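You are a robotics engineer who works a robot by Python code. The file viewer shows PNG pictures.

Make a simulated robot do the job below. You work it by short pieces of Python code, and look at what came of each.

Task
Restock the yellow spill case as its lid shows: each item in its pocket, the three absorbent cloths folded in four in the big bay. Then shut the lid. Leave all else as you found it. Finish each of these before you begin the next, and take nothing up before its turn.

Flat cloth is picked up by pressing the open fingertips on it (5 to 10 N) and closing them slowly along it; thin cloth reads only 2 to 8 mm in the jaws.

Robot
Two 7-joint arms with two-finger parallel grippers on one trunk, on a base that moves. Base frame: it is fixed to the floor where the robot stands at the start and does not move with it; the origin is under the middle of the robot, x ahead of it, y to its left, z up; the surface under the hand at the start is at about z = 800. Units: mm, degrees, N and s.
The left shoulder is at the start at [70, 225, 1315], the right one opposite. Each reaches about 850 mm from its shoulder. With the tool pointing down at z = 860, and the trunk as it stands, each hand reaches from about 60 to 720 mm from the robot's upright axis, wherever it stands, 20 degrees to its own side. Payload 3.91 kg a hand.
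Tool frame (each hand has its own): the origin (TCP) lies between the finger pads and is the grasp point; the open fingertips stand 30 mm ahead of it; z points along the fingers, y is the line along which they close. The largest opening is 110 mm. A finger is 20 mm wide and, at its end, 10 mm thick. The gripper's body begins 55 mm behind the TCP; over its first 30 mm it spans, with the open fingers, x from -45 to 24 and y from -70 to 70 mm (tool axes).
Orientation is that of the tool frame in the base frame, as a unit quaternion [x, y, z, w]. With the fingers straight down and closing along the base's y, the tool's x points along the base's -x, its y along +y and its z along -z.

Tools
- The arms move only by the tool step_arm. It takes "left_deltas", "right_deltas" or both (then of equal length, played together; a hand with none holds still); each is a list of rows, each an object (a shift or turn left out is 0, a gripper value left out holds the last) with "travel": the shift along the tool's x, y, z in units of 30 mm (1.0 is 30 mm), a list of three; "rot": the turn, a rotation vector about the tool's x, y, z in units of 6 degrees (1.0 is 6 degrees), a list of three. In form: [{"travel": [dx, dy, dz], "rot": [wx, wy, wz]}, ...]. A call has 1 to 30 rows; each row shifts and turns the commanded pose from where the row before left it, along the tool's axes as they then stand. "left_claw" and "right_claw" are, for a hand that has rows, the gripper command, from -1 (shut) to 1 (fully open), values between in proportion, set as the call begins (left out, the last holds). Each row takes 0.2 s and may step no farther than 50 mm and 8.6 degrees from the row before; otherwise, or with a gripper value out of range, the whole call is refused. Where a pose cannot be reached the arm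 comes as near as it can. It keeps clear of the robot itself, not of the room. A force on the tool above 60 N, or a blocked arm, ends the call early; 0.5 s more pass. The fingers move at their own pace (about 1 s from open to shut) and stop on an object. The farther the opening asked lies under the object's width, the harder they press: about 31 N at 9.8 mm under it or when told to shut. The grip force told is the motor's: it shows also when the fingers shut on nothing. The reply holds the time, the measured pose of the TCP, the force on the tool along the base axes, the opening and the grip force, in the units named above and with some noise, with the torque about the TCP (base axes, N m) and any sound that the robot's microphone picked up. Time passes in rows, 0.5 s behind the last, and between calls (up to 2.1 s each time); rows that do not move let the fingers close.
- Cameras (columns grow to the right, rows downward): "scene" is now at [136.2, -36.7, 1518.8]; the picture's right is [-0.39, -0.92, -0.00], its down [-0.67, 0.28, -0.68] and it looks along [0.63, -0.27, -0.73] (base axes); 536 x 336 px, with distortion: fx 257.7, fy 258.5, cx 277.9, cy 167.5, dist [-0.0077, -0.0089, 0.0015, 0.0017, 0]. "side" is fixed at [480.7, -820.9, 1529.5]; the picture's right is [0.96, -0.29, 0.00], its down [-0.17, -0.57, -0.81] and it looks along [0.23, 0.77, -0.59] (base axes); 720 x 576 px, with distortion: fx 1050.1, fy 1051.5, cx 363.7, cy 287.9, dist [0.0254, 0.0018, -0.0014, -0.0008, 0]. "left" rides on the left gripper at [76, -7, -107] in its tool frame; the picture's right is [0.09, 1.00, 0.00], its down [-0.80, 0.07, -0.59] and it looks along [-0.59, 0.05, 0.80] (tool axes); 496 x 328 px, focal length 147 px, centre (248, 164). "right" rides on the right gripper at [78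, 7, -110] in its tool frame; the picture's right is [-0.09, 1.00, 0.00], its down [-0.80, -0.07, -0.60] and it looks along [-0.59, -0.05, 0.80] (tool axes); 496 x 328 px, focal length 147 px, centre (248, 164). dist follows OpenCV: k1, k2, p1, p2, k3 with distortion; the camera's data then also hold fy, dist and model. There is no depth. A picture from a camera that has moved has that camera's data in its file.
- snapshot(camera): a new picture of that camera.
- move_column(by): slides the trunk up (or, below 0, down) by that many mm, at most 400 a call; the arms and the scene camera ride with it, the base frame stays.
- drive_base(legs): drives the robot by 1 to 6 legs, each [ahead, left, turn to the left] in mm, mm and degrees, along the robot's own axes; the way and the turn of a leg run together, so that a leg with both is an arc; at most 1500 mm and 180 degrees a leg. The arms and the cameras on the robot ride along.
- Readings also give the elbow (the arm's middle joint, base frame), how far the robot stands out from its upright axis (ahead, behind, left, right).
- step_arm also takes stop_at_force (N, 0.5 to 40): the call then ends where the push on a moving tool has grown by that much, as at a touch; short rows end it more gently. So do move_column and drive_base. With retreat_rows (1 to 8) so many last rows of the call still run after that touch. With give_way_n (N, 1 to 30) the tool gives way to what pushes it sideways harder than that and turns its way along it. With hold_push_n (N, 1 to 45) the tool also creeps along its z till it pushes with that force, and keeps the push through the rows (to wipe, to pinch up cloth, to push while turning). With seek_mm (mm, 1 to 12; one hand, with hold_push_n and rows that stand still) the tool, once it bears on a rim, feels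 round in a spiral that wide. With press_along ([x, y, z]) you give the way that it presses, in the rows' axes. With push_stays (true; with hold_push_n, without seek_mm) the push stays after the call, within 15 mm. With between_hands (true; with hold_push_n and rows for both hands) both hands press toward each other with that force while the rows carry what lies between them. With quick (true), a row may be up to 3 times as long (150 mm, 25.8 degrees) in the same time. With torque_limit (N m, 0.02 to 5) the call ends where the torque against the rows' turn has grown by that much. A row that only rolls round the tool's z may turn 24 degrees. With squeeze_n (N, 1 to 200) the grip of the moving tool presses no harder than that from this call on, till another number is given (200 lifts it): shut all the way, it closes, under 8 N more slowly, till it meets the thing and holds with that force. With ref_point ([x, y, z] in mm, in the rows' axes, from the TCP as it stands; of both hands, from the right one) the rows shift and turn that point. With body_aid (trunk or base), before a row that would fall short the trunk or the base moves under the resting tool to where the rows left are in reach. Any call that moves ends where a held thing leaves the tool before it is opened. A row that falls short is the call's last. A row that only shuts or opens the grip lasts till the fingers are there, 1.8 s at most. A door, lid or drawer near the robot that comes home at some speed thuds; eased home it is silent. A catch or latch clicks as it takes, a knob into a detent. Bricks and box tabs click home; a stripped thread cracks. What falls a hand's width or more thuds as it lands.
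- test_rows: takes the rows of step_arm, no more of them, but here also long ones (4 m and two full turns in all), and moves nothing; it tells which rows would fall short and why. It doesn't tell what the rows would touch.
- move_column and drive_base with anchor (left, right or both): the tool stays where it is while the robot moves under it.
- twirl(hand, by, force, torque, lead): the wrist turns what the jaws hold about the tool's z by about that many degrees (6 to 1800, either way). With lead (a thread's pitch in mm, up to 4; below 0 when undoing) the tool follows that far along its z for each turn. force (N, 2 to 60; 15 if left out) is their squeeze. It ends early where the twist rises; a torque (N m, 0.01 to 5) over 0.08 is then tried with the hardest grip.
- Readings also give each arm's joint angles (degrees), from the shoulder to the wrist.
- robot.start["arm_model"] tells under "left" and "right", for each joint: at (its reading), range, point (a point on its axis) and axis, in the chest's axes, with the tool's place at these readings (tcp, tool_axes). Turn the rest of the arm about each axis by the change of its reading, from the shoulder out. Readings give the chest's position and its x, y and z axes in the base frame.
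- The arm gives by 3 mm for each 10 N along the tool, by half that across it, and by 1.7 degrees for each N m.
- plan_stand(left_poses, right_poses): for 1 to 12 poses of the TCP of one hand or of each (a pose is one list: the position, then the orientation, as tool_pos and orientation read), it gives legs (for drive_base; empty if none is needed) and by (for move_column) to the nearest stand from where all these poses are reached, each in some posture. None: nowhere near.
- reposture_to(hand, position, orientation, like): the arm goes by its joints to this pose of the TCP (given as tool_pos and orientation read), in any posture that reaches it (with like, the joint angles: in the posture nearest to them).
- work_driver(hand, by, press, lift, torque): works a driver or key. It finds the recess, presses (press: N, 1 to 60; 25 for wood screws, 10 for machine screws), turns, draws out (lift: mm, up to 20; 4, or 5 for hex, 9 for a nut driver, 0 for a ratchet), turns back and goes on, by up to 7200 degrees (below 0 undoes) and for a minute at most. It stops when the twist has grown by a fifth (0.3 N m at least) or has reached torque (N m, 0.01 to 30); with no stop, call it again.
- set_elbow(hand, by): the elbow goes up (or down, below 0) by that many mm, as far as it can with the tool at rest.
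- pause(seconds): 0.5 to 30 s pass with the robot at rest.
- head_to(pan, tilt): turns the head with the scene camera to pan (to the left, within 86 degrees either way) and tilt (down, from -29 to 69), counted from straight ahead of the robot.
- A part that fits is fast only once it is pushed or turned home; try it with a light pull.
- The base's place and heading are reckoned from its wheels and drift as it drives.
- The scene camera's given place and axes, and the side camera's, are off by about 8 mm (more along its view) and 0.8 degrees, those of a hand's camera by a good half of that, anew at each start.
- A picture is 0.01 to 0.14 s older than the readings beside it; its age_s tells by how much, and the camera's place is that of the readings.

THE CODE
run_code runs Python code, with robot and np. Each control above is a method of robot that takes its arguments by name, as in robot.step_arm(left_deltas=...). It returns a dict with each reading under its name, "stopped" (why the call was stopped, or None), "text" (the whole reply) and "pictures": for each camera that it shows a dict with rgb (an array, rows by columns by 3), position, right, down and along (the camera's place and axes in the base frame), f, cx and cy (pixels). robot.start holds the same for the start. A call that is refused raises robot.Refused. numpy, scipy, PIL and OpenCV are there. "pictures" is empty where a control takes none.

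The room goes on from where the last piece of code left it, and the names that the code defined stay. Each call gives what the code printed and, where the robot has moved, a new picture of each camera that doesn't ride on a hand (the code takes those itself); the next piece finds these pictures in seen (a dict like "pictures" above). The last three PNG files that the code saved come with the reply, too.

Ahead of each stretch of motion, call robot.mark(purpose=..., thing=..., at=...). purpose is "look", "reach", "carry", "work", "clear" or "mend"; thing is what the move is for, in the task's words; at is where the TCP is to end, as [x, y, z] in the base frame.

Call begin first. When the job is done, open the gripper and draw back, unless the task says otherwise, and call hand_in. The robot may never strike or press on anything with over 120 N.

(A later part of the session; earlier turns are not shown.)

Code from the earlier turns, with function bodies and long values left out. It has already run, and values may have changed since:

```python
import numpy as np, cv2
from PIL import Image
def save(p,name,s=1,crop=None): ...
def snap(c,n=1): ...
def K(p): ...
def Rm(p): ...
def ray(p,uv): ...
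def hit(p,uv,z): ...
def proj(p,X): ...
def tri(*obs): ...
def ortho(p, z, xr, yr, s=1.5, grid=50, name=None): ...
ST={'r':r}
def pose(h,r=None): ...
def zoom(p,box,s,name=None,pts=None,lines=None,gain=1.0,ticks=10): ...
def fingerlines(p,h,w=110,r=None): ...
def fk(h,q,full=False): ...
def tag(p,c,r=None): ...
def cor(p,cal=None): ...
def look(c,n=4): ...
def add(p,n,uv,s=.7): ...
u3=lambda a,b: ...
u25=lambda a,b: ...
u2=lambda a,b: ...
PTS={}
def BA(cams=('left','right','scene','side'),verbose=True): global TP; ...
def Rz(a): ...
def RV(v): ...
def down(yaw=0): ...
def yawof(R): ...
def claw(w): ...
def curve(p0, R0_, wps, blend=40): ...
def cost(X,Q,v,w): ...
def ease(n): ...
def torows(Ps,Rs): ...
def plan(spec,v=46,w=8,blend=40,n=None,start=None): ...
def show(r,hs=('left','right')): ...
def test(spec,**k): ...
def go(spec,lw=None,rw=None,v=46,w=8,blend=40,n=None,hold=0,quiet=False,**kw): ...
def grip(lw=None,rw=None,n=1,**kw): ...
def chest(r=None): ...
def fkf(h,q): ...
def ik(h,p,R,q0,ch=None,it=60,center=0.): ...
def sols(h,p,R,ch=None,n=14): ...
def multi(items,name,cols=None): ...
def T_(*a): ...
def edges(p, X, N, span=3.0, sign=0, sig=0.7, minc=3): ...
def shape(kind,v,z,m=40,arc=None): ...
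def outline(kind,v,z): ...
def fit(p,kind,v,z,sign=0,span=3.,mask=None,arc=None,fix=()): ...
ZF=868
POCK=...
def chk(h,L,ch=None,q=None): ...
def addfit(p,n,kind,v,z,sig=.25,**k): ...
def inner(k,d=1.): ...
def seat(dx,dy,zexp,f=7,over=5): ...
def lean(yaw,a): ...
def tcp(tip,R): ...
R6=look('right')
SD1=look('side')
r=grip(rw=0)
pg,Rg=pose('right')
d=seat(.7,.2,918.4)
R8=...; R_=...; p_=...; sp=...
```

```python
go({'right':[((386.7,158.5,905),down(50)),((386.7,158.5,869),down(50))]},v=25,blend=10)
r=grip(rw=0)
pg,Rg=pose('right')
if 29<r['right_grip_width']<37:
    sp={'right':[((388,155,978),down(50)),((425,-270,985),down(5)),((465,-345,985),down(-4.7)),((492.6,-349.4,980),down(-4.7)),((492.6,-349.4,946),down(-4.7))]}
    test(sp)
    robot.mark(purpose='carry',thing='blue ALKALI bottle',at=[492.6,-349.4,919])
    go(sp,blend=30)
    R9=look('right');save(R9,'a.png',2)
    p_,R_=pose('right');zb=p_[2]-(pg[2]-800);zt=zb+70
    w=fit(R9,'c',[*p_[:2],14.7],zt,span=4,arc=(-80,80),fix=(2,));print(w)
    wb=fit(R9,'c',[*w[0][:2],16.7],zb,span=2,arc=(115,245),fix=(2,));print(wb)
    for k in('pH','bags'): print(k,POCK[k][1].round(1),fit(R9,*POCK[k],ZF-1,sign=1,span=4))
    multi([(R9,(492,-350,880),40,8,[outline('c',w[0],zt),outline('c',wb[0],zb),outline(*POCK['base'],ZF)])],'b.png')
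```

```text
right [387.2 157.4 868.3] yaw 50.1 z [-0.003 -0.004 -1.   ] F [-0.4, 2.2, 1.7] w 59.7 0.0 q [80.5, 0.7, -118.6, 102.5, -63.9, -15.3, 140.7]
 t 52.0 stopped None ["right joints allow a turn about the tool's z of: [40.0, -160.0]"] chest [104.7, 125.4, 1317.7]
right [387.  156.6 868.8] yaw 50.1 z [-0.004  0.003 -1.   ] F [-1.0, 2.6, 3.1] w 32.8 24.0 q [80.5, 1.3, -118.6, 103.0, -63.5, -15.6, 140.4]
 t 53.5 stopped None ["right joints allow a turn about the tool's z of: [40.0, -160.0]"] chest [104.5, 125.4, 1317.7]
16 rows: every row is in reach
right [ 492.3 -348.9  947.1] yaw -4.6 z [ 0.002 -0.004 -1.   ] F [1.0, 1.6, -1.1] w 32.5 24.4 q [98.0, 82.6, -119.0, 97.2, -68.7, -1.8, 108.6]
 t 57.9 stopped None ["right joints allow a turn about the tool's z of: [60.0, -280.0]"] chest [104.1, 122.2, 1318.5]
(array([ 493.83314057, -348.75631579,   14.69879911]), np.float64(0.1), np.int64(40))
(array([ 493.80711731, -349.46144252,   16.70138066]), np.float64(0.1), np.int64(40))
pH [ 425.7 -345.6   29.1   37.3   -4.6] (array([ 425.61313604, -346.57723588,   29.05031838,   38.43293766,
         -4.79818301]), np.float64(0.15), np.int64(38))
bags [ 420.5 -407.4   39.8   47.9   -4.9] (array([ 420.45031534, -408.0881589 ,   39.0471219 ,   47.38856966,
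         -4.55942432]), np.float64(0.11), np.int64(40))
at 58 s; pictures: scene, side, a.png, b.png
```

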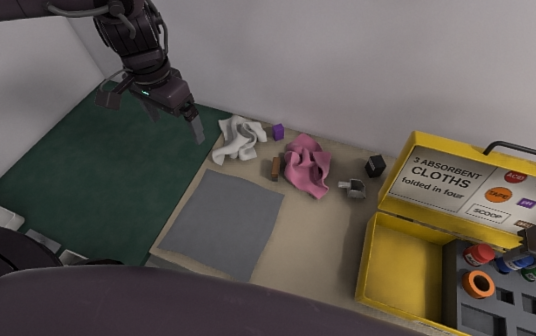

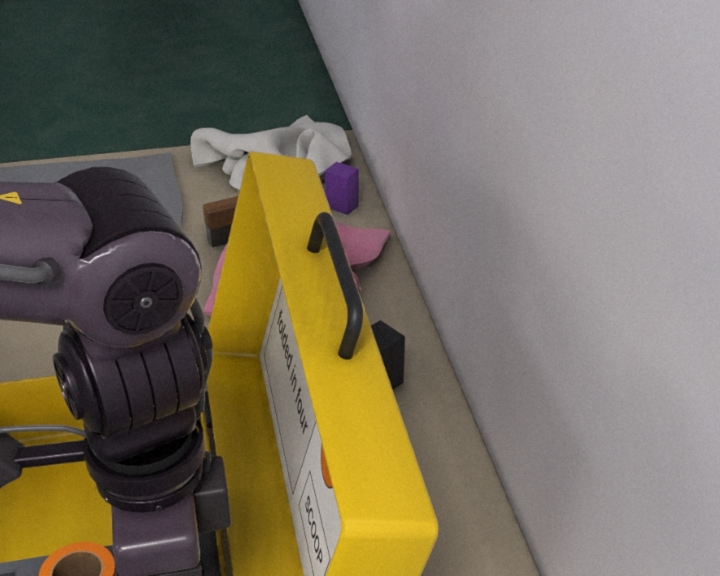

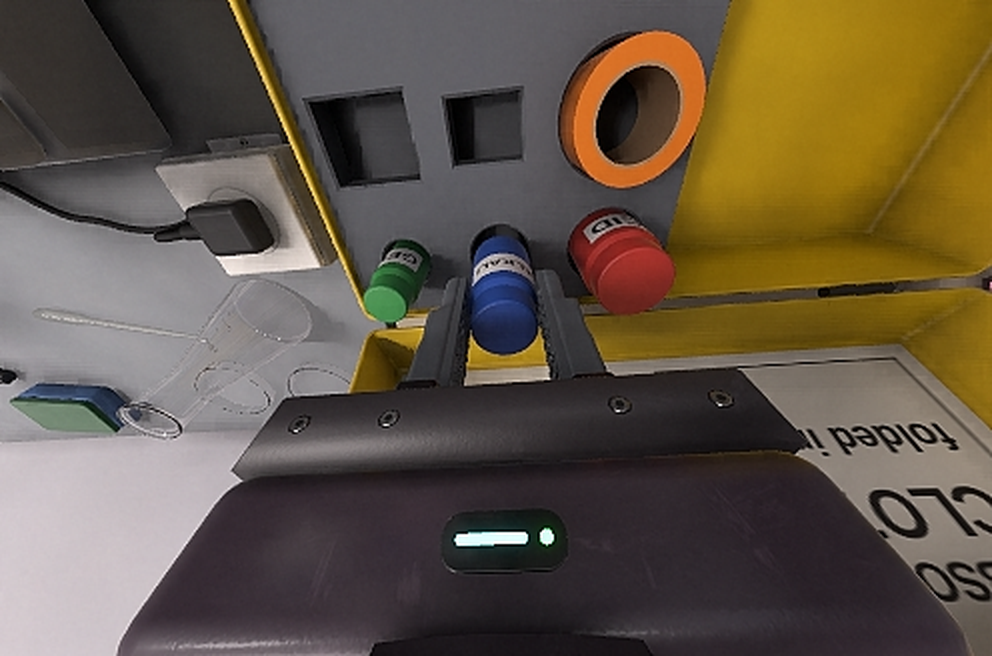

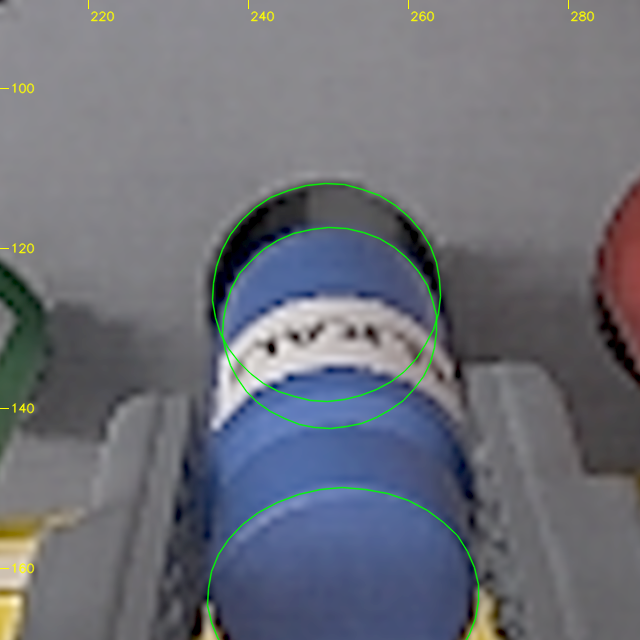

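```python
d=seat(-1.2,-.8,918.8)
if d<3:
    robot.mark(purpose='clear',thing='blue ALKALI bottle',at=[491,-350,975]);grip(rw=46)
CO=np.array([555.,-47,0]);CR=Rz(-4.7)
def boxpts(x,y,z,n=4): return np.array([[a,b,c] for a in np.linspace(*x,n) for b in np.linspace(*y,n+2) for c in np.linspace(*z,3)])
def hull(w=60):
    a=np.linspace(0,2*np.pi,14,endpoint=False)
    return {'finger':np.r_[boxpts((-10,10),(w/2,w/2+10),(5,30),2),boxpts((-10,10),(-w/2-10,-w/2),(5,30),2),boxpts((-10,10),(-w/2-17,w/2+17),(-55,5),2)],'body':boxpts((-45,24),(-70,70),(-100,-55)),
     'cam':boxpts((65,112),(-22,28),(-148,-98),3),'wrist':np.array([[r*np.cos(t),r*np.sin(t),z] for r,z in((42,-110),(42,-140),(60,-170),(62,-200),(60,-240)) for t in a])}
def dbox(Q,lo,hi):
    d=np.maximum(np.array(lo)-Q,Q-np.array(hi));return np.linalg.norm(np.maximum(d,0),axis=1)+np.minimum(d.max(1),0)
def dists(X):
    Q=(X-CO)@CR;Lq=(Q-[8,0,880])@RV([0,15.3,0])
    return {'lid':np.minimum(dbox(Lq,(0,-410,0),(57,0,216)),dbox(Lq,(10,-275,216),(30,-135,262))),'case':dbox(Q,(-215,-408,800),(0,0,875)),'wall':(818+.085*X[:,1]-X[:,0]),'bottles':dbox(Q,(-62,-385,800),(-16,-215,920))}
def clear(spec,w=60,**k):
    rows,tr=plan(spec,**k);H=hull(w)
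    for h,(Ps,Rs) in tr.items():
        best={}
        for i,(p_,R_) in enumerate(zip(Ps,Rs)):
            for part,pts in H.items():
                for o,d in dists(pts@R_.T+p_).items():
                    if o not in best or d.min()<best[o][0]:best[o]=(round(d.min()),part,i)
        print(h,len(Ps)-1,'rows; clearance',best)
p_,R_=pose('right');Rs=lean(95,25)
sp={'right':[((p_[0],p_[1],980),R_),((450,-200,990),None),((500,30,985),lean(65,12)),(tcp((630,25,920),Rs),Rs),(tcp((644,12,872),Rs),Rs)]}
clear(sp,w=70);test(sp)
clear({'right':[(tcp((644,12,824),Rs),Rs)]},w=70,start={'right':(tcp((644,12,872),Rs),Rs)})
```

```text
right [ 491.4 -349.1  918.9] yaw -4.6 z [-0.    -0.002 -1.   ] F [0.6, 0.4, 0.7] w 32.5 23.9 q [93.8, 80.6, -120.2, 95.0, -63.4, -1.8, 108.4]
 t 60.0 stopped stopped in row 7 (right hand): the force on the tool changed by as much as was asked; the commanded pose now lies on the row's line, as far along as the tool got ["right joints allow a turn about the tool's z of: [60.0, -280.0]", "stopped in row 7 (right hand): the force on the tool changed by as much as was asked; the commanded pose now lies on the row's line, as far along as the tool got"] chest [104.2, 122.2, 1318.4]
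left to go 0.1
right [ 491.2 -349.   919. ] yaw -4.6 z [-0.    -0.002 -1.   ] F [0.7, 0.4, 0.8] w 45.5 0.1 q [93.8, 80.6, -120.2, 95.0, -63.5, -1.8, 108.4]
 t 60.7 stopped None ["right joints allow a turn about the tool's z of: [60.0, -280.0]"] chest [104.2, 122.3, 1318.5]
right 17 rows; clearance {'lid': (15, 'cam', 17), 'case': (14, 'finger', 0), 'wall': (108, 'body', 17), 'bottles': (-13, 'finger', 0)}
17 rows: every row is in reach
right 2 rows; clearance {'lid': (15, 'cam', 2), 'case': (64, 'finger', 0), 'wall': (108, 'body', 0), 'bottles': (252, 'cam', 2)}
at 61 s; pictures: scene, side
```

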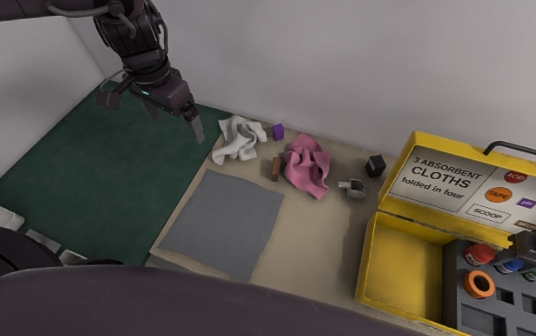

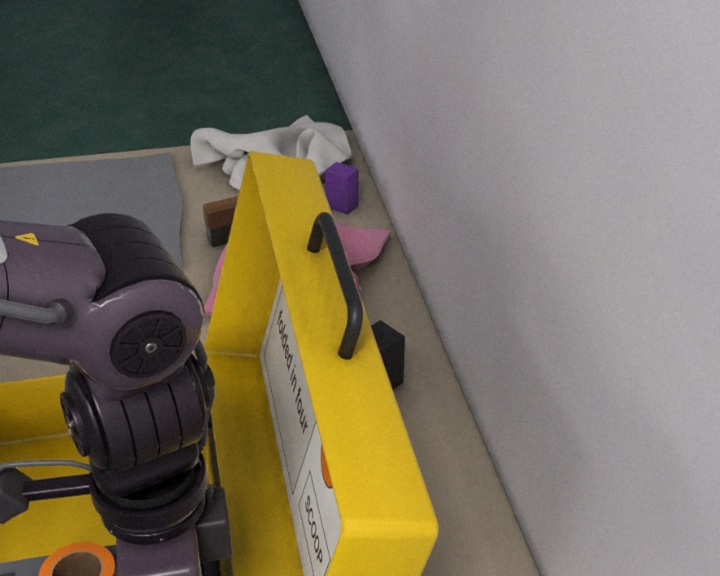

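```python
p_,R_=pose('right');Rs=lean(95,28)
sp={'right':[((p_[0],p_[1],980),R_),((450,-200,990),None),((500,35,985),lean(65,14)),(tcp((630,30,920),Rs),Rs),(tcp((644,14,872),Rs),Rs)]}
clear(sp,w=70)
robot.mark(purpose='reach',thing='SCOOP',at=tcp((644,12,824),Rs).round().tolist())
go(sp,blend=30)
R10=look('right');save(R10,'a.png',2)
ortho(R10,835,(580,800),(-110,110),4.5,grid=20,name='b.png');
```

```text
right 17 rows; clearance {'lid': (25, 'cam', 17), 'case': (14, 'finger', 0), 'wall': (109, 'body', 17), 'bottles': (-13, 'finger', 0)}
right [644.   26.5 898.3] yaw 94.7 z [ 0.037 -0.472 -0.881] F [2.2, 0.5, 0.9] w 45.5 0.0 q [87.4, -12.8, -138.4, 50.3, -75.2, 13.7, 60.3]
 t 65.1 stopped None ["right joints allow a turn about the tool's z of: [120.0, -230.0]"] chest [105.7, 125.3, 1318.2]
at 65 s; pictures: scene, side, a.png, b.png
```

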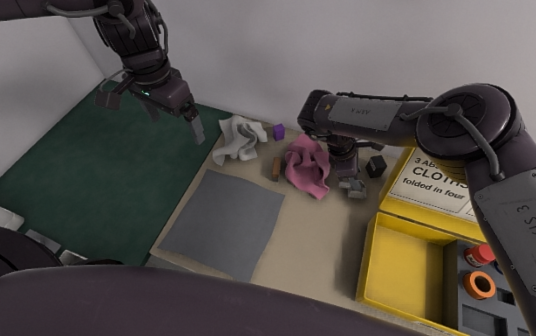

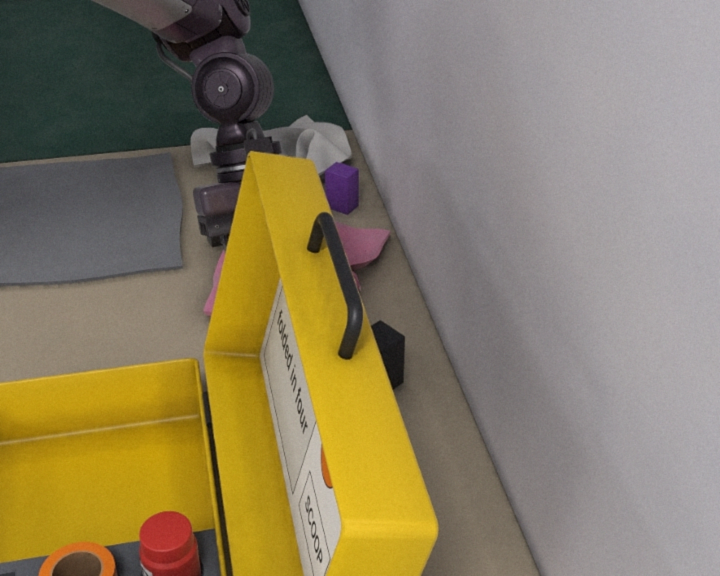

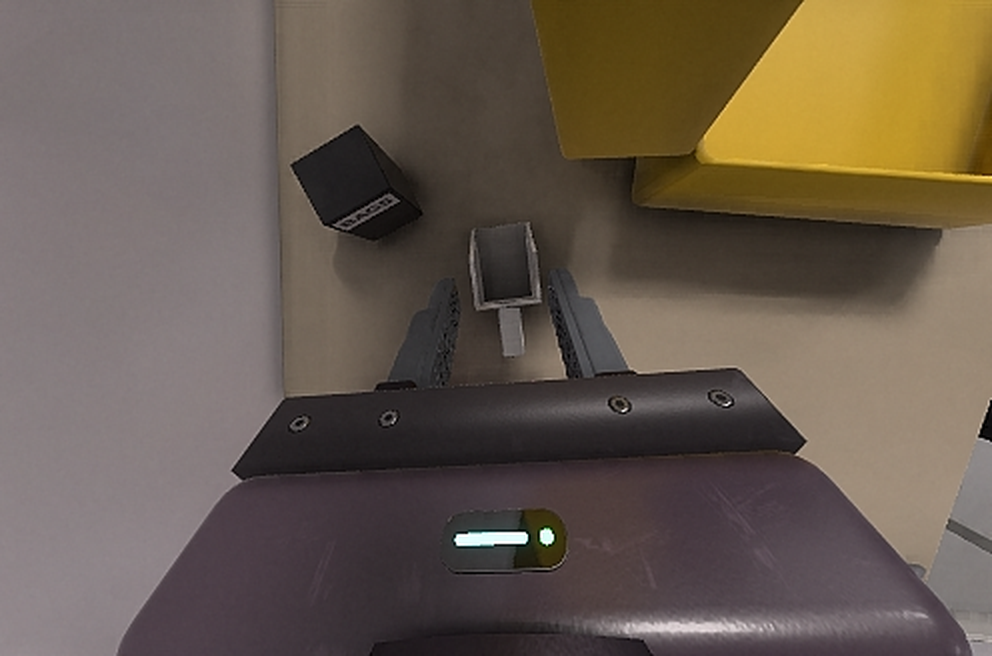

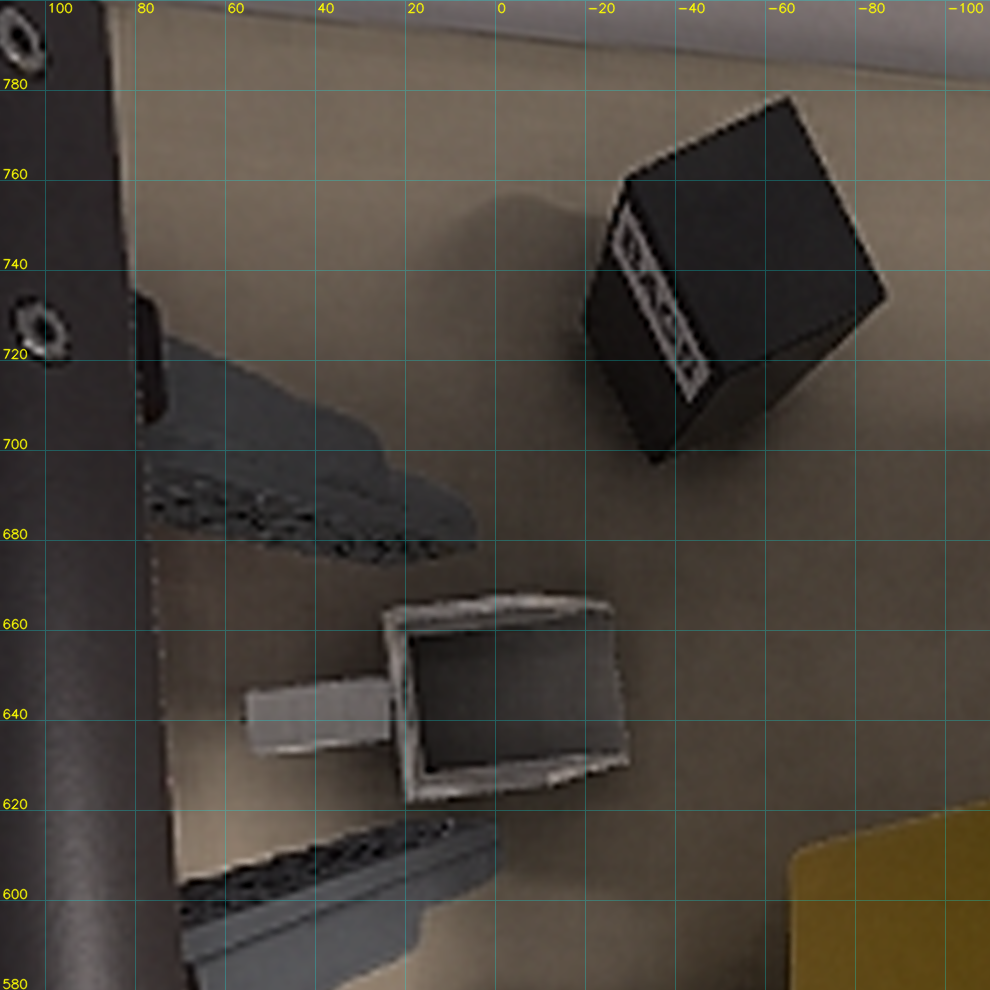

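```python
def replane(p,xy,z0,z1): return hit(cor(p),proj(cor(p),np.c_[np.array(xy,float).reshape(-1,2),np.full(len(np.reshape(xy,(-1,2))),z0)]),z1)
tipc=replane(R10,[(665.5,-26),(630.5,-29.5)],835,802);hd=replane(R10,[(646.3,55.5),(632.5,54)],835,828);print(tipc,hd)
a=Rz(7)[:,1];sc_len=(hd.mean(0)-tipc.mean(0))@a;SC=(hd.mean(0)+tipc.mean(0))/2;print('scoop',sc_len,SC)
wB=fit(R10,'r',[731,-47,42,34,26],860,span=5);print('black',wB)
print(replane(R10,[(697,-35.5),(729,-20)],835,800))
Rs=lean(97,28);tip=np.r_[SC[:2]+a[:2]*0.5,824.];print(tip)
robot.mark(purpose='reach',thing='SCOOP',at=tcp(tip,Rs).round().tolist())
go({'right':[(tcp(tip+[0,0,32],Rs),Rs),(tcp(tip,Rs),Rs)]},rw=66,v=8,blend=8)
r=grip(rw=0,squeeze_n=22)
pg,Rg=pose('right');G=look('right',2);zoom(G,(170,80,330,220),6,'a.png',gain=1.6);
```

```text
[[669.51844308 -31.81837105 802.        ]
 [628.4440357  -35.92558795 802.        ]] [[646.46460898  57.25927573 828.        ]
 [632.15612859  55.70494309 828.        ]]
scoop 90.85918588651316 [644.14580409  11.30506495 815.        ]
black (array([732.8820874 , -48.87784669,  44.00138405,  37.057002  ,
        26.20012303]), np.float64(0.1), np.int64(39))
[[707.05717375 -43.41719747 800.        ]
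 [744.94374186 -25.06807064 800.        ]]
[644.08486942  11.80133803 824.        ]
right [641.8  25.7 850.5] yaw 97.2 z [ 0.059 -0.464 -0.884] F [0.9, -0.1, 1.1] w 65.5 0.1 q [78.2, -13.5, -136.4, 41.1, -74.0, 6.8, 54.4]
 t 67.0 stopped None ["right joints allow a turn about the tool's z of: [130.0, -230.0]"] chest [105.6, 125.5, 1318.8]
right [642.1  26.3 850.7] yaw 97.2 z [ 0.063 -0.465 -0.883] F [1.2, 0.0, 1.1] w 41.5 21.1 q [78.2, -13.6, -136.4, 41.0, -74.0, 6.7, 54.5]
 t 68.6 stopped None ["right joints allow a turn about the tool's z of: [130.0, -230.0]"] chest [105.4, 125.4, 1318.8]
at 69 s; pictures: scene, side, a.png
```

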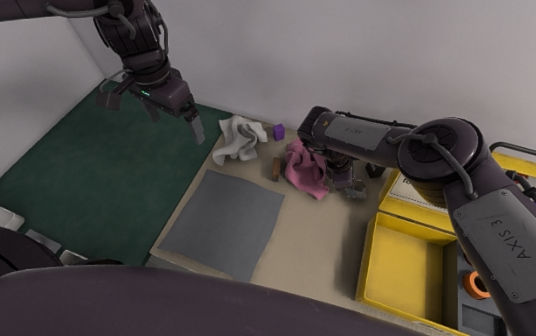

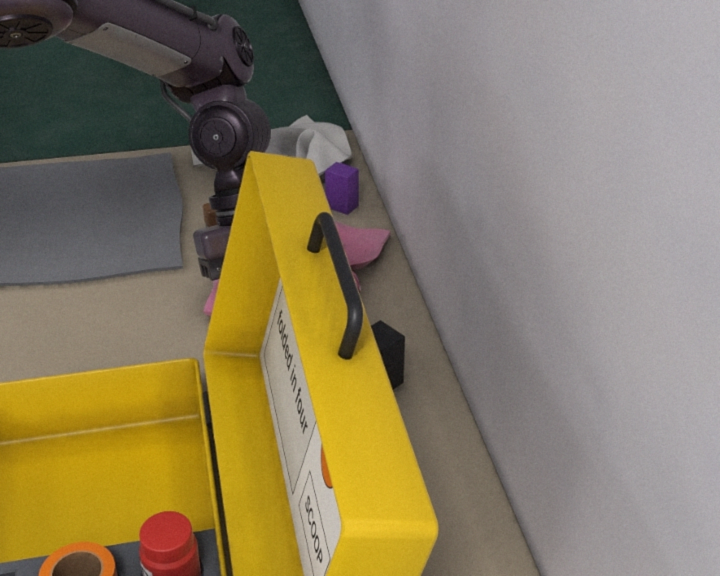

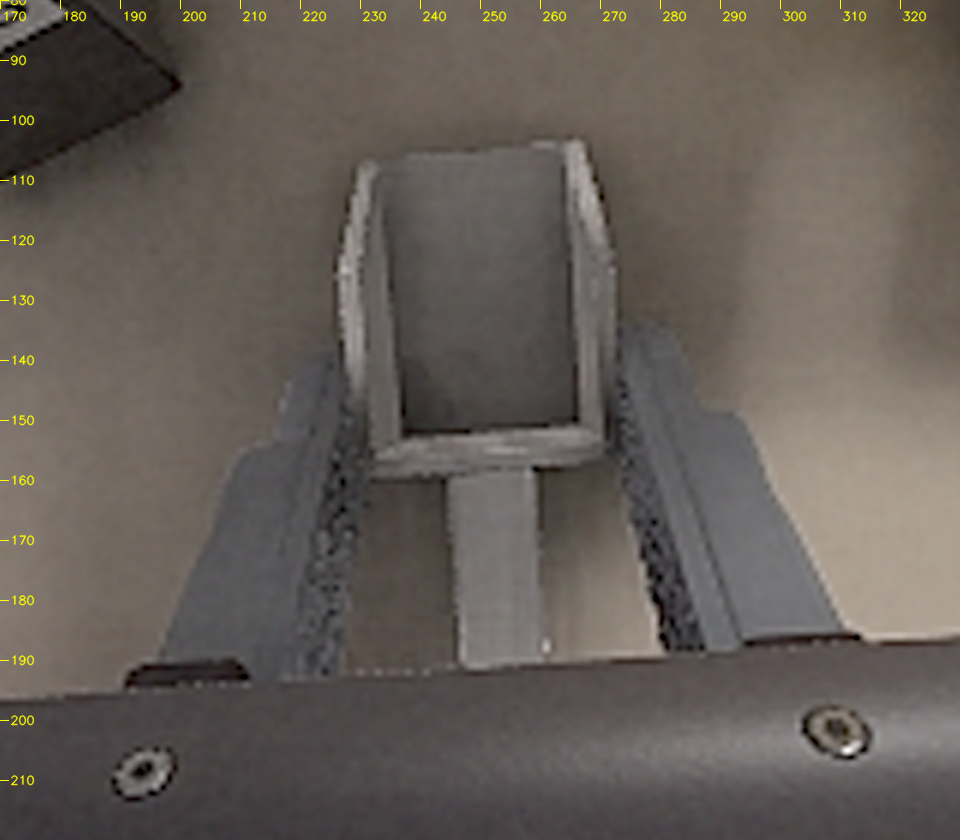

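```python
def placed(oc,oyaw,pc,pyaw,dz):
    # tool pose that puts the held thing's centre oc (on the table, at oyaw) at pc, pyaw, raised by dz
    Q=Rz(pyaw-oyaw);return np.r_[pc[:2],800+dz]+Q@(pg-np.r_[oc[:2],800]),Q@Rg
POCK['scoop'][1][:2]=[358.9,-290.2];POCK['brush'][1][:2]=[350.6,-392]
pt,Rt=placed(SC,97,POCK['scoop'][1],85.3,76)
sp={'right':[(pg+[-5,8,50],Rg),((520,50,945),Rg),((385,-120,950),Rt),(pt+[0,0,20],Rt),(pt,Rt)]}
clear(sp,w=42);test(sp)
robot.mark(purpose='carry',thing='SCOOP',at=(pt-[0,0,26]).round().tolist())
go(sp,blend=30,v=40)
R11=look('right');save(R11,'a.png',2);print(pt)
def held(X): 
    p_,R_=pose('right');return (np.array(X)-pg)@Rg@R_.T+p_
ol=held(outline('r',[SC[0],SC[1],42,90.5,7],800))
print('scoop centre',ol[:4].mean(0),ol[:4,2])
for k in('pH','bags','brush'): print(k,POCK[k][1].round(1),fit(R11,*POCK[k],ZF-1,sign=1,span=4))
a=zoom(R11,(170,80,330,220),5,gain=1.6,lines=[proj(cor(R11),ol),proj(cor(R11),outline(*POCK['scoop'],ZF))]);b=zoom(G,(170,80,330,220),5,gain=1.6,lines=[proj(cor(R11),ol)])
Image.fromarray(np.hstack([a,b])).save('b.png')
```

```text
right 14 rows; clearance {'lid': (23, 'cam', 0), 'case': (20, 'finger', 14), 'wall': (111, 'body', 0), 'bottles': (65, 'body', 14)}
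14 rows: every row is in reach
right [ 360.1 -274.9  926.5] yaw 85.6 z [-0.038 -0.464 -0.885] F [0.4, 1.5, 1.1] w 41.5 20.9 q [102.9, 67.5, -144.5, 127.9, -78.8, -33.7, 67.9]
 t 72.9 stopped None ["right joints allow a turn about the tool's z of: [100.0, -240.0]"] chest [104.3, 123.0, 1319.3]
[ 359.93748429 -275.10175448  926.7       ]
scoop centre [ 358.69944282 -289.76714966  875.74047191] [875.7474084  875.3887757  875.73353542 876.09216812]
pH [ 425.7 -345.6   29.1   37.3   -4.6] (array([ 425.73131734, -347.44262441,   29.50569786,   37.30567436,
         -4.38996054]), np.float64(0.12), np.int64(40))
bags [ 420.5 -407.4   39.8   47.9   -4.9] (array([ 420.24818928, -409.47130156,   39.64948121,   47.16735266,
         -4.78552472]), np.float64(0.11), np.int64(40))
brush [ 350.6 -392.    25.2   65.6   -5.1] (array([ 350.00794342, -393.53948658,   25.38480237,   65.3150358 ,
         -5.16659444]), np.float64(0.11), np.int64(40))
at 73 s; pictures: scene, side, a.png, b.png
```

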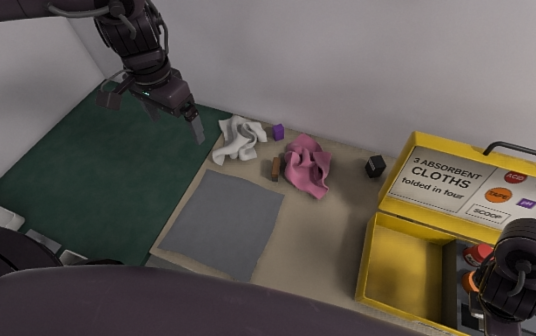

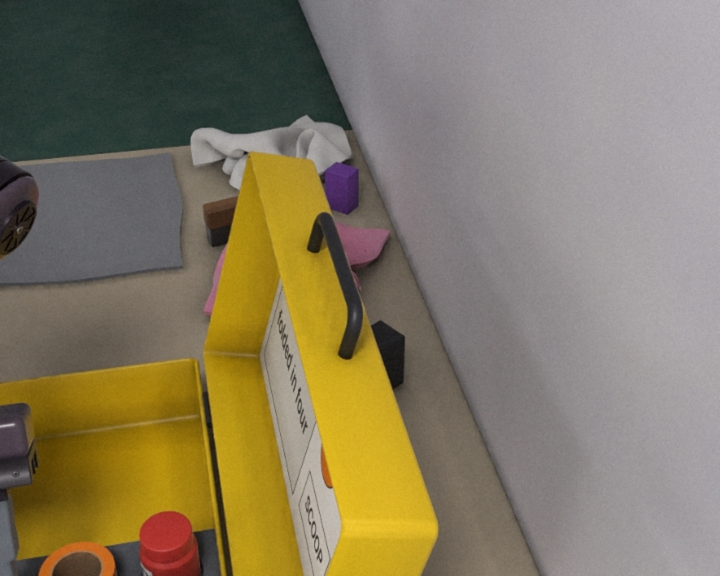

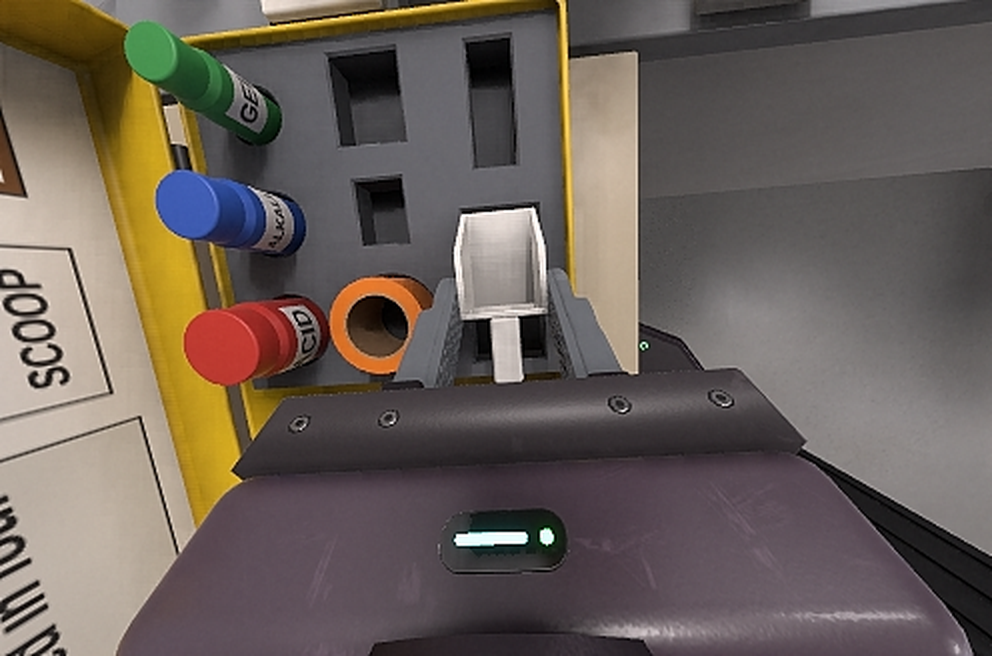

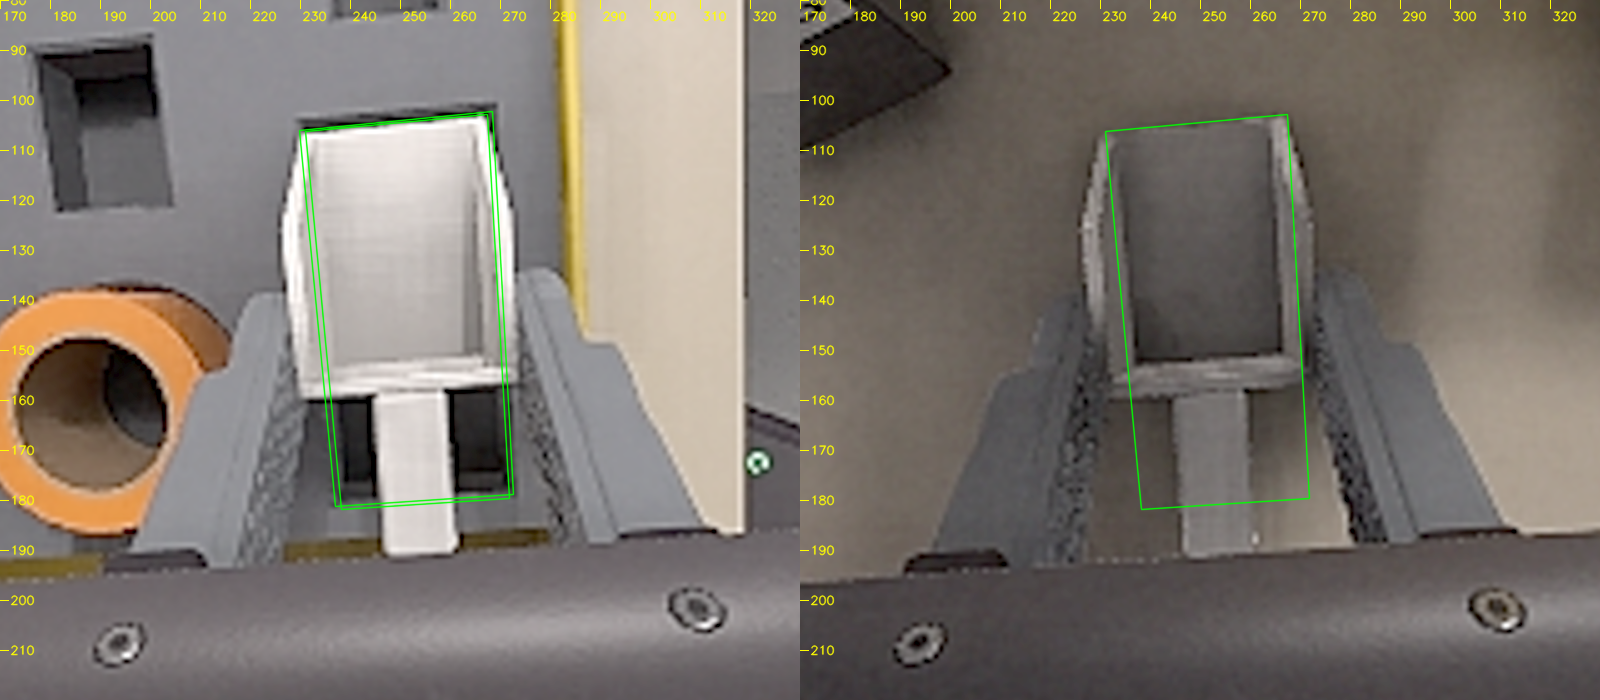

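```python
d=seat(-.2,-2.0,900.7,over=3)
if d<3:
    robot.mark(purpose='clear',thing='SCOOP',at=[360,-265,950]);grip(rw=56)
R12=look('right',2);zoom(R12,(170,80,330,220),5,'a.png',gain=1.3)
p_,R_=pose('right');BL=np.array([732.7,-48.9,0]);Rb=lean(116.2,28);tipB=BL+[0,0,838]
sp={'right':[(p_+[0,8,50],R_),((420,-60,965),None),((560,70,965),lean(108,28)),(tcp(tipB+[-25,55,75],Rb),Rb),(tcp(tipB+[-3,6,48],Rb),Rb)]}
clear(sp,w=66);test(sp)
st={'right':(tcp(tipB+[-3,6,48],Rb),Rb)};clear({'right':[(tcp(tipB,Rb),Rb)]},w=66,start=st)
test({'right':sp['right']+[(tcp(tipB,Rb),Rb)]})
```

```text
right [ 360.  -277.5  903.5] yaw 85.6 z [-0.038 -0.462 -0.886] F [0.5, -0.1, -0.6] w 41.2 20.7 q [93.6, 68.4, -137.8, 124.3, -77.3, -36.8, 65.3]
 t 74.8 stopped stopped in row 7 (right hand): the force on the tool changed by as much as was asked; the commanded pose now lies on the row's line, as far along as the tool got ["right joints allow a turn about the tool's z of: [110.0, -240.0]", "stopped in row 7 (right hand): the force on the tool changed by as much as was asked; the commanded pose now lies on the row's line, as far along as the tool got"] chest [104.2, 122.4, 1318.1]
left to go 2.8
right [ 360.  -276.6  903.4] yaw 85.6 z [-0.038 -0.464 -0.885] F [0.9, -0.7, 1.9] w 56.3 0.1 q [93.4, 68.2, -137.8, 124.3, -77.3, -36.8, 65.5]
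 t 75.6 stopped None ["right joints allow a turn about the tool's z of: [110.0, -240.0]"] chest [104.3, 122.9, 1318.2]
right 16 rows; clearance {'lid': (8, 'body', 16), 'case': (-3, 'finger', 0), 'wall': (34, 'body', 16), 'bottles': (51, 'body', 0)}
16 rows: every row is in reach
right 2 rows; clearance {'lid': (8, 'body', 0), 'case': (90, 'body', 2), 'wall': (31, 'body', 2), 'bottles': (242, 'body', 2)}
17 rows: every row is in reach
at 76 s; pictures: scene, side, a.png
```

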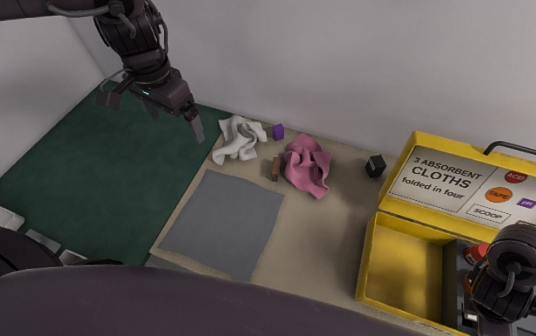

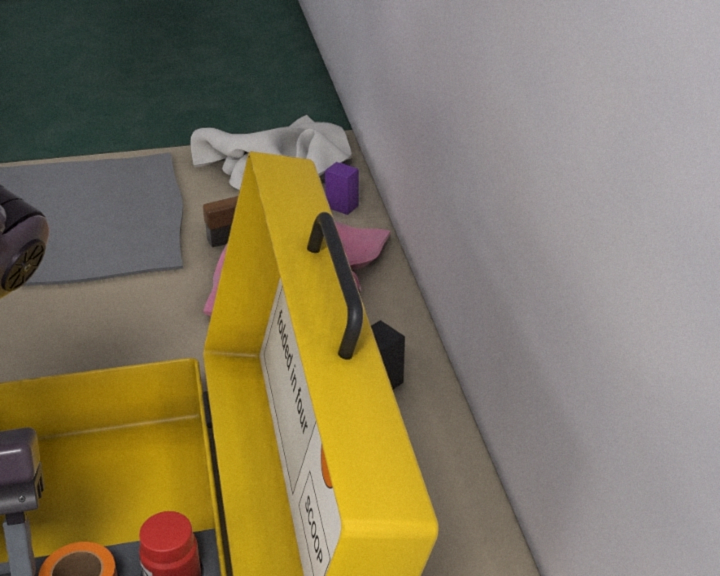

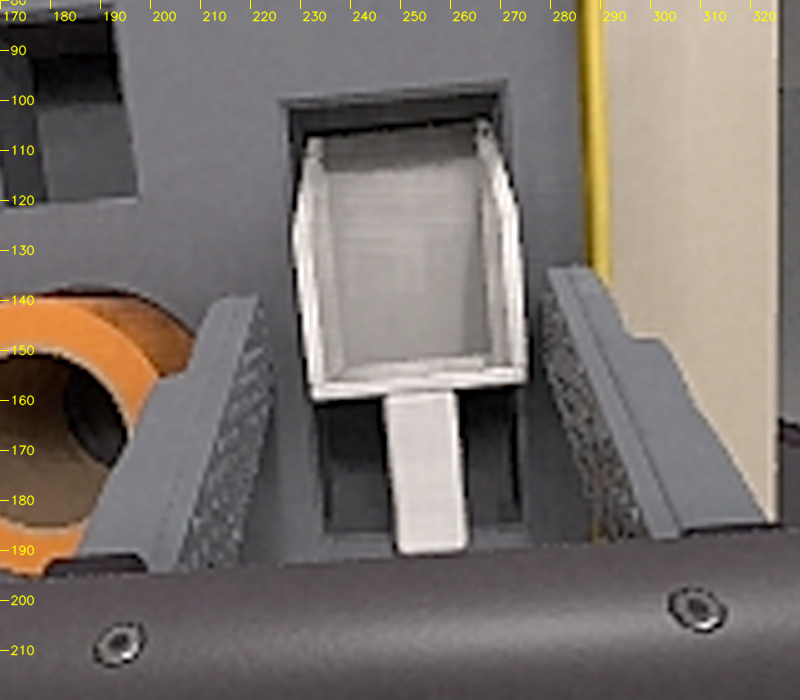

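```python
S3=look('scene',6)
multi([(R6,(640,35,825),24,10),(R8,(640,35,825),24,10),(R10,(640,35,825),24,10),(R12,(358,-250,875),24,10),(S3,(358,-280,875),24,10),(R11,(358,-250,900),24,10)],'a.png',3)
print(hit(cor(R12),[(232,107.8),(267.8,103.8)],852),hit(cor(R12),[(232.5,159.5),(275,156)],885),hit(cor(R12),[(226,99.8),(271.3,95.8),(232,187.5),(276,184.5)],868))
for z in(875,880,885):print(z,hit(cor(R12),[(249.7,190.3),(263.3,189.5)],z))
```

```text
[[ 375.07385345 -336.45761841  852.        ]
 [ 333.69889637 -333.79689607  852.        ]] [[ 379.81253804 -280.41131083  885.        ]
 [ 337.66720204 -277.27172765  885.        ]] [[ 378.1472974  -341.7700678   868.        ]
 [ 331.04374783 -337.56840744  868.        ]
 [ 388.98981175 -246.63830665  868.        ]
 [ 338.71499499 -242.67859624  868.        ]]
875 [[ 368.75818768 -242.71064745  875.        ]
 [ 353.86639381 -241.41412158  875.        ]]
880 [[ 368.34132898 -244.43170951  880.        ]
 [ 353.92968746 -243.17698719  880.        ]]
885 [[ 367.92447029 -246.15277156  885.        ]
 [ 353.99298112 -244.9398528   885.        ]]
at 76 s; pictures: a.png
```

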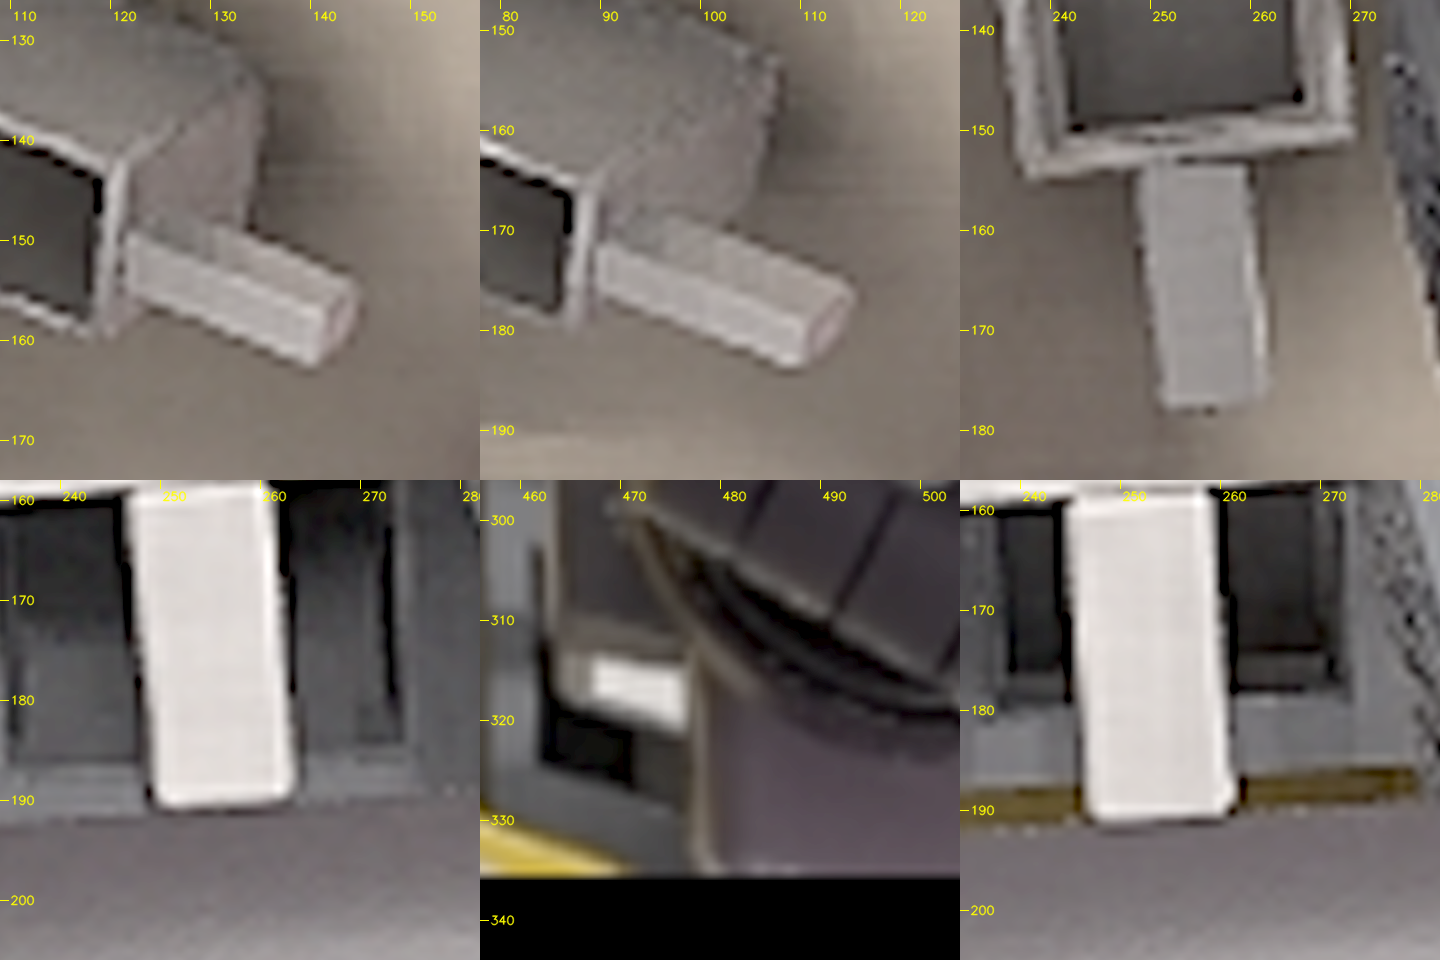

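```python
T_((R6,(141,157.5)),(R8,(110.3,179)),(R10,(261.7,177.3)));T_((R6,(140,162.5)),(R8,(108.7,184)),(R10,(251.3,178)));T_((R6,(145,155)),(R8,(115.3,176)))
p_,R_=pose('right');Rb=lean(116.2,32);tipB=BL+[0,0,838];ax=Rz(116.2)[:,0]
sp={'right':[(p_+[0,8,50],R_),((420,-60,965),None),((570,90,960),lean(108,30)),(tcp(tipB+70*ax+[0,0,60],Rb),Rb),(tcp(tipB+30*ax+[0,0,38],Rb),Rb)]}
clear(sp,w=66);clear({'right':[(tcp(tipB,Rb),Rb)]},w=66,start={'right':sp['right'][-1]},v=8)
test({'right':sp['right']+[(tcp(tipB,Rb),Rb)]})
```

```text
[632.5  53.6 837.4] 0.4
[646.1  55.2 837.7] 0.3
[634.6  54.7 826. ] 0.2
right 16 rows; clearance {'lid': (24, 'body', 16), 'case': (-3, 'finger', 0), 'wall': (49, 'body', 16), 'bottles': (51, 'body', 0)}
right 8 rows; clearance {'lid': (16, 'body', 7), 'case': (89, 'body', 8), 'wall': (34, 'body', 8), 'bottles': (245, 'body', 8)}
17 rows: every row is in reach
at 76 s; pictures: scene, side
```

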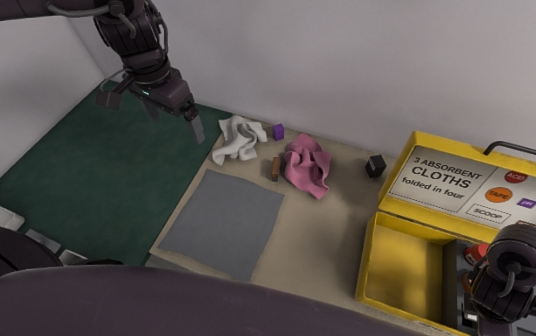

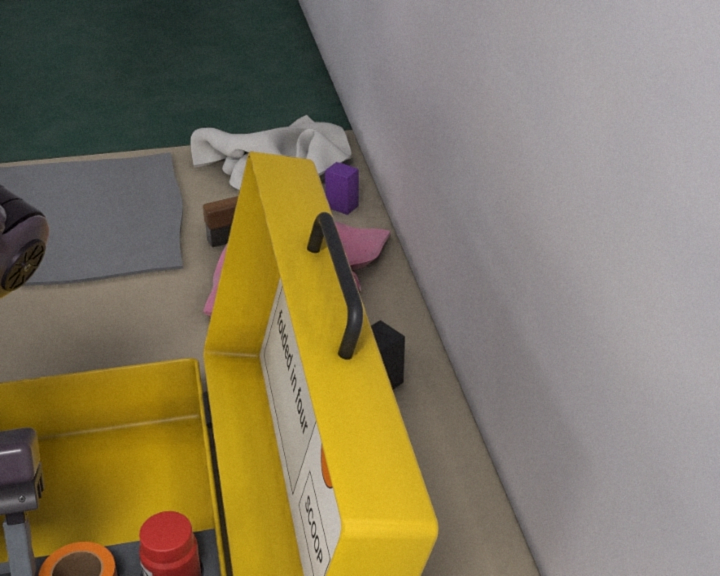

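```python
def armclear(h,p_,R_,qs):
    for q_ in qs:
        q,e,m,pts=ik(h,p_,R_,q_,None,60,0)
        seg=np.r_[np.linspace(pts[3],pts[4],15),np.linspace(pts[4],pts[5],5)]
        print(q.round(0),round(e,1),'elbow',pts[3].round(0),'axis to lid',dists(seg)['lid'].min().round(0),'wall',dists(seg)['wall'].min().round(0))
armclear('right',tcp(tipB,Rb),Rb,[[78,-13,-136,35,-74,6,40],[70,5,-90,30,-68,-30,0],[63,2,-73,27,-65,-50,-12]])
robot.mark(purpose='reach',thing='BAGS box',at=tcp(tipB,Rb).round().tolist())
go(sp,rw=66,blend=30)
R13=look('right');save(R13,'a.png',2);print(ST['r']['right_elbow'])
for z in(858,860,862):print(z,fit(R13,'r',[732.8,-48.9,44,37,26.2],z,span=4))
```

```text
[  77.  -11. -143.   29.  -65.    5.   28.] 0.1 elbow [ 449.  -29. 1235.] axis to lid 113.0 wall 142.0
[ 68.  -3. -95.  24. -69. -38.   1.] 0.0 elbow [ 445.  -63. 1205.] axis to lid 81.0 wall 137.0
[ 63.   1. -76.  29. -66. -55.  -9.] 0.0 elbow [ 439.  -86. 1187.] axis to lid 56.0 wall 135.0
right [713.5 -10.4 902.4] yaw 115.9 z [ 0.234 -0.48  -0.845] F [1.3, 0.1, 0.8] w 66.1 0.1 q [83.6, -7.2, -131.4, 43.2, -72.5, -4.4, 31.3]
 t 79.9 stopped None ["right joints allow a turn about the tool's z of: [320.0, -210.0]"] chest [105.8, 125.0, 1318.5]
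[462.0, -50.0, 1273.0]
858 (array([734.40939885, -49.38891677,  44.5009921 ,  36.42059805,
        26.14666218]), np.float64(0.1), np.int64(40))
860 (array([734.18214862, -49.05057379,  43.98182261,  36.00022328,
        26.14119925]), np.float64(0.1), np.int64(40))
862 (array([733.95025992, -48.72645875,  43.46041096,  35.59587208,
        26.15743747]), np.float64(0.1), np.int64(40))
at 80 s; pictures: scene, side, a.png
```

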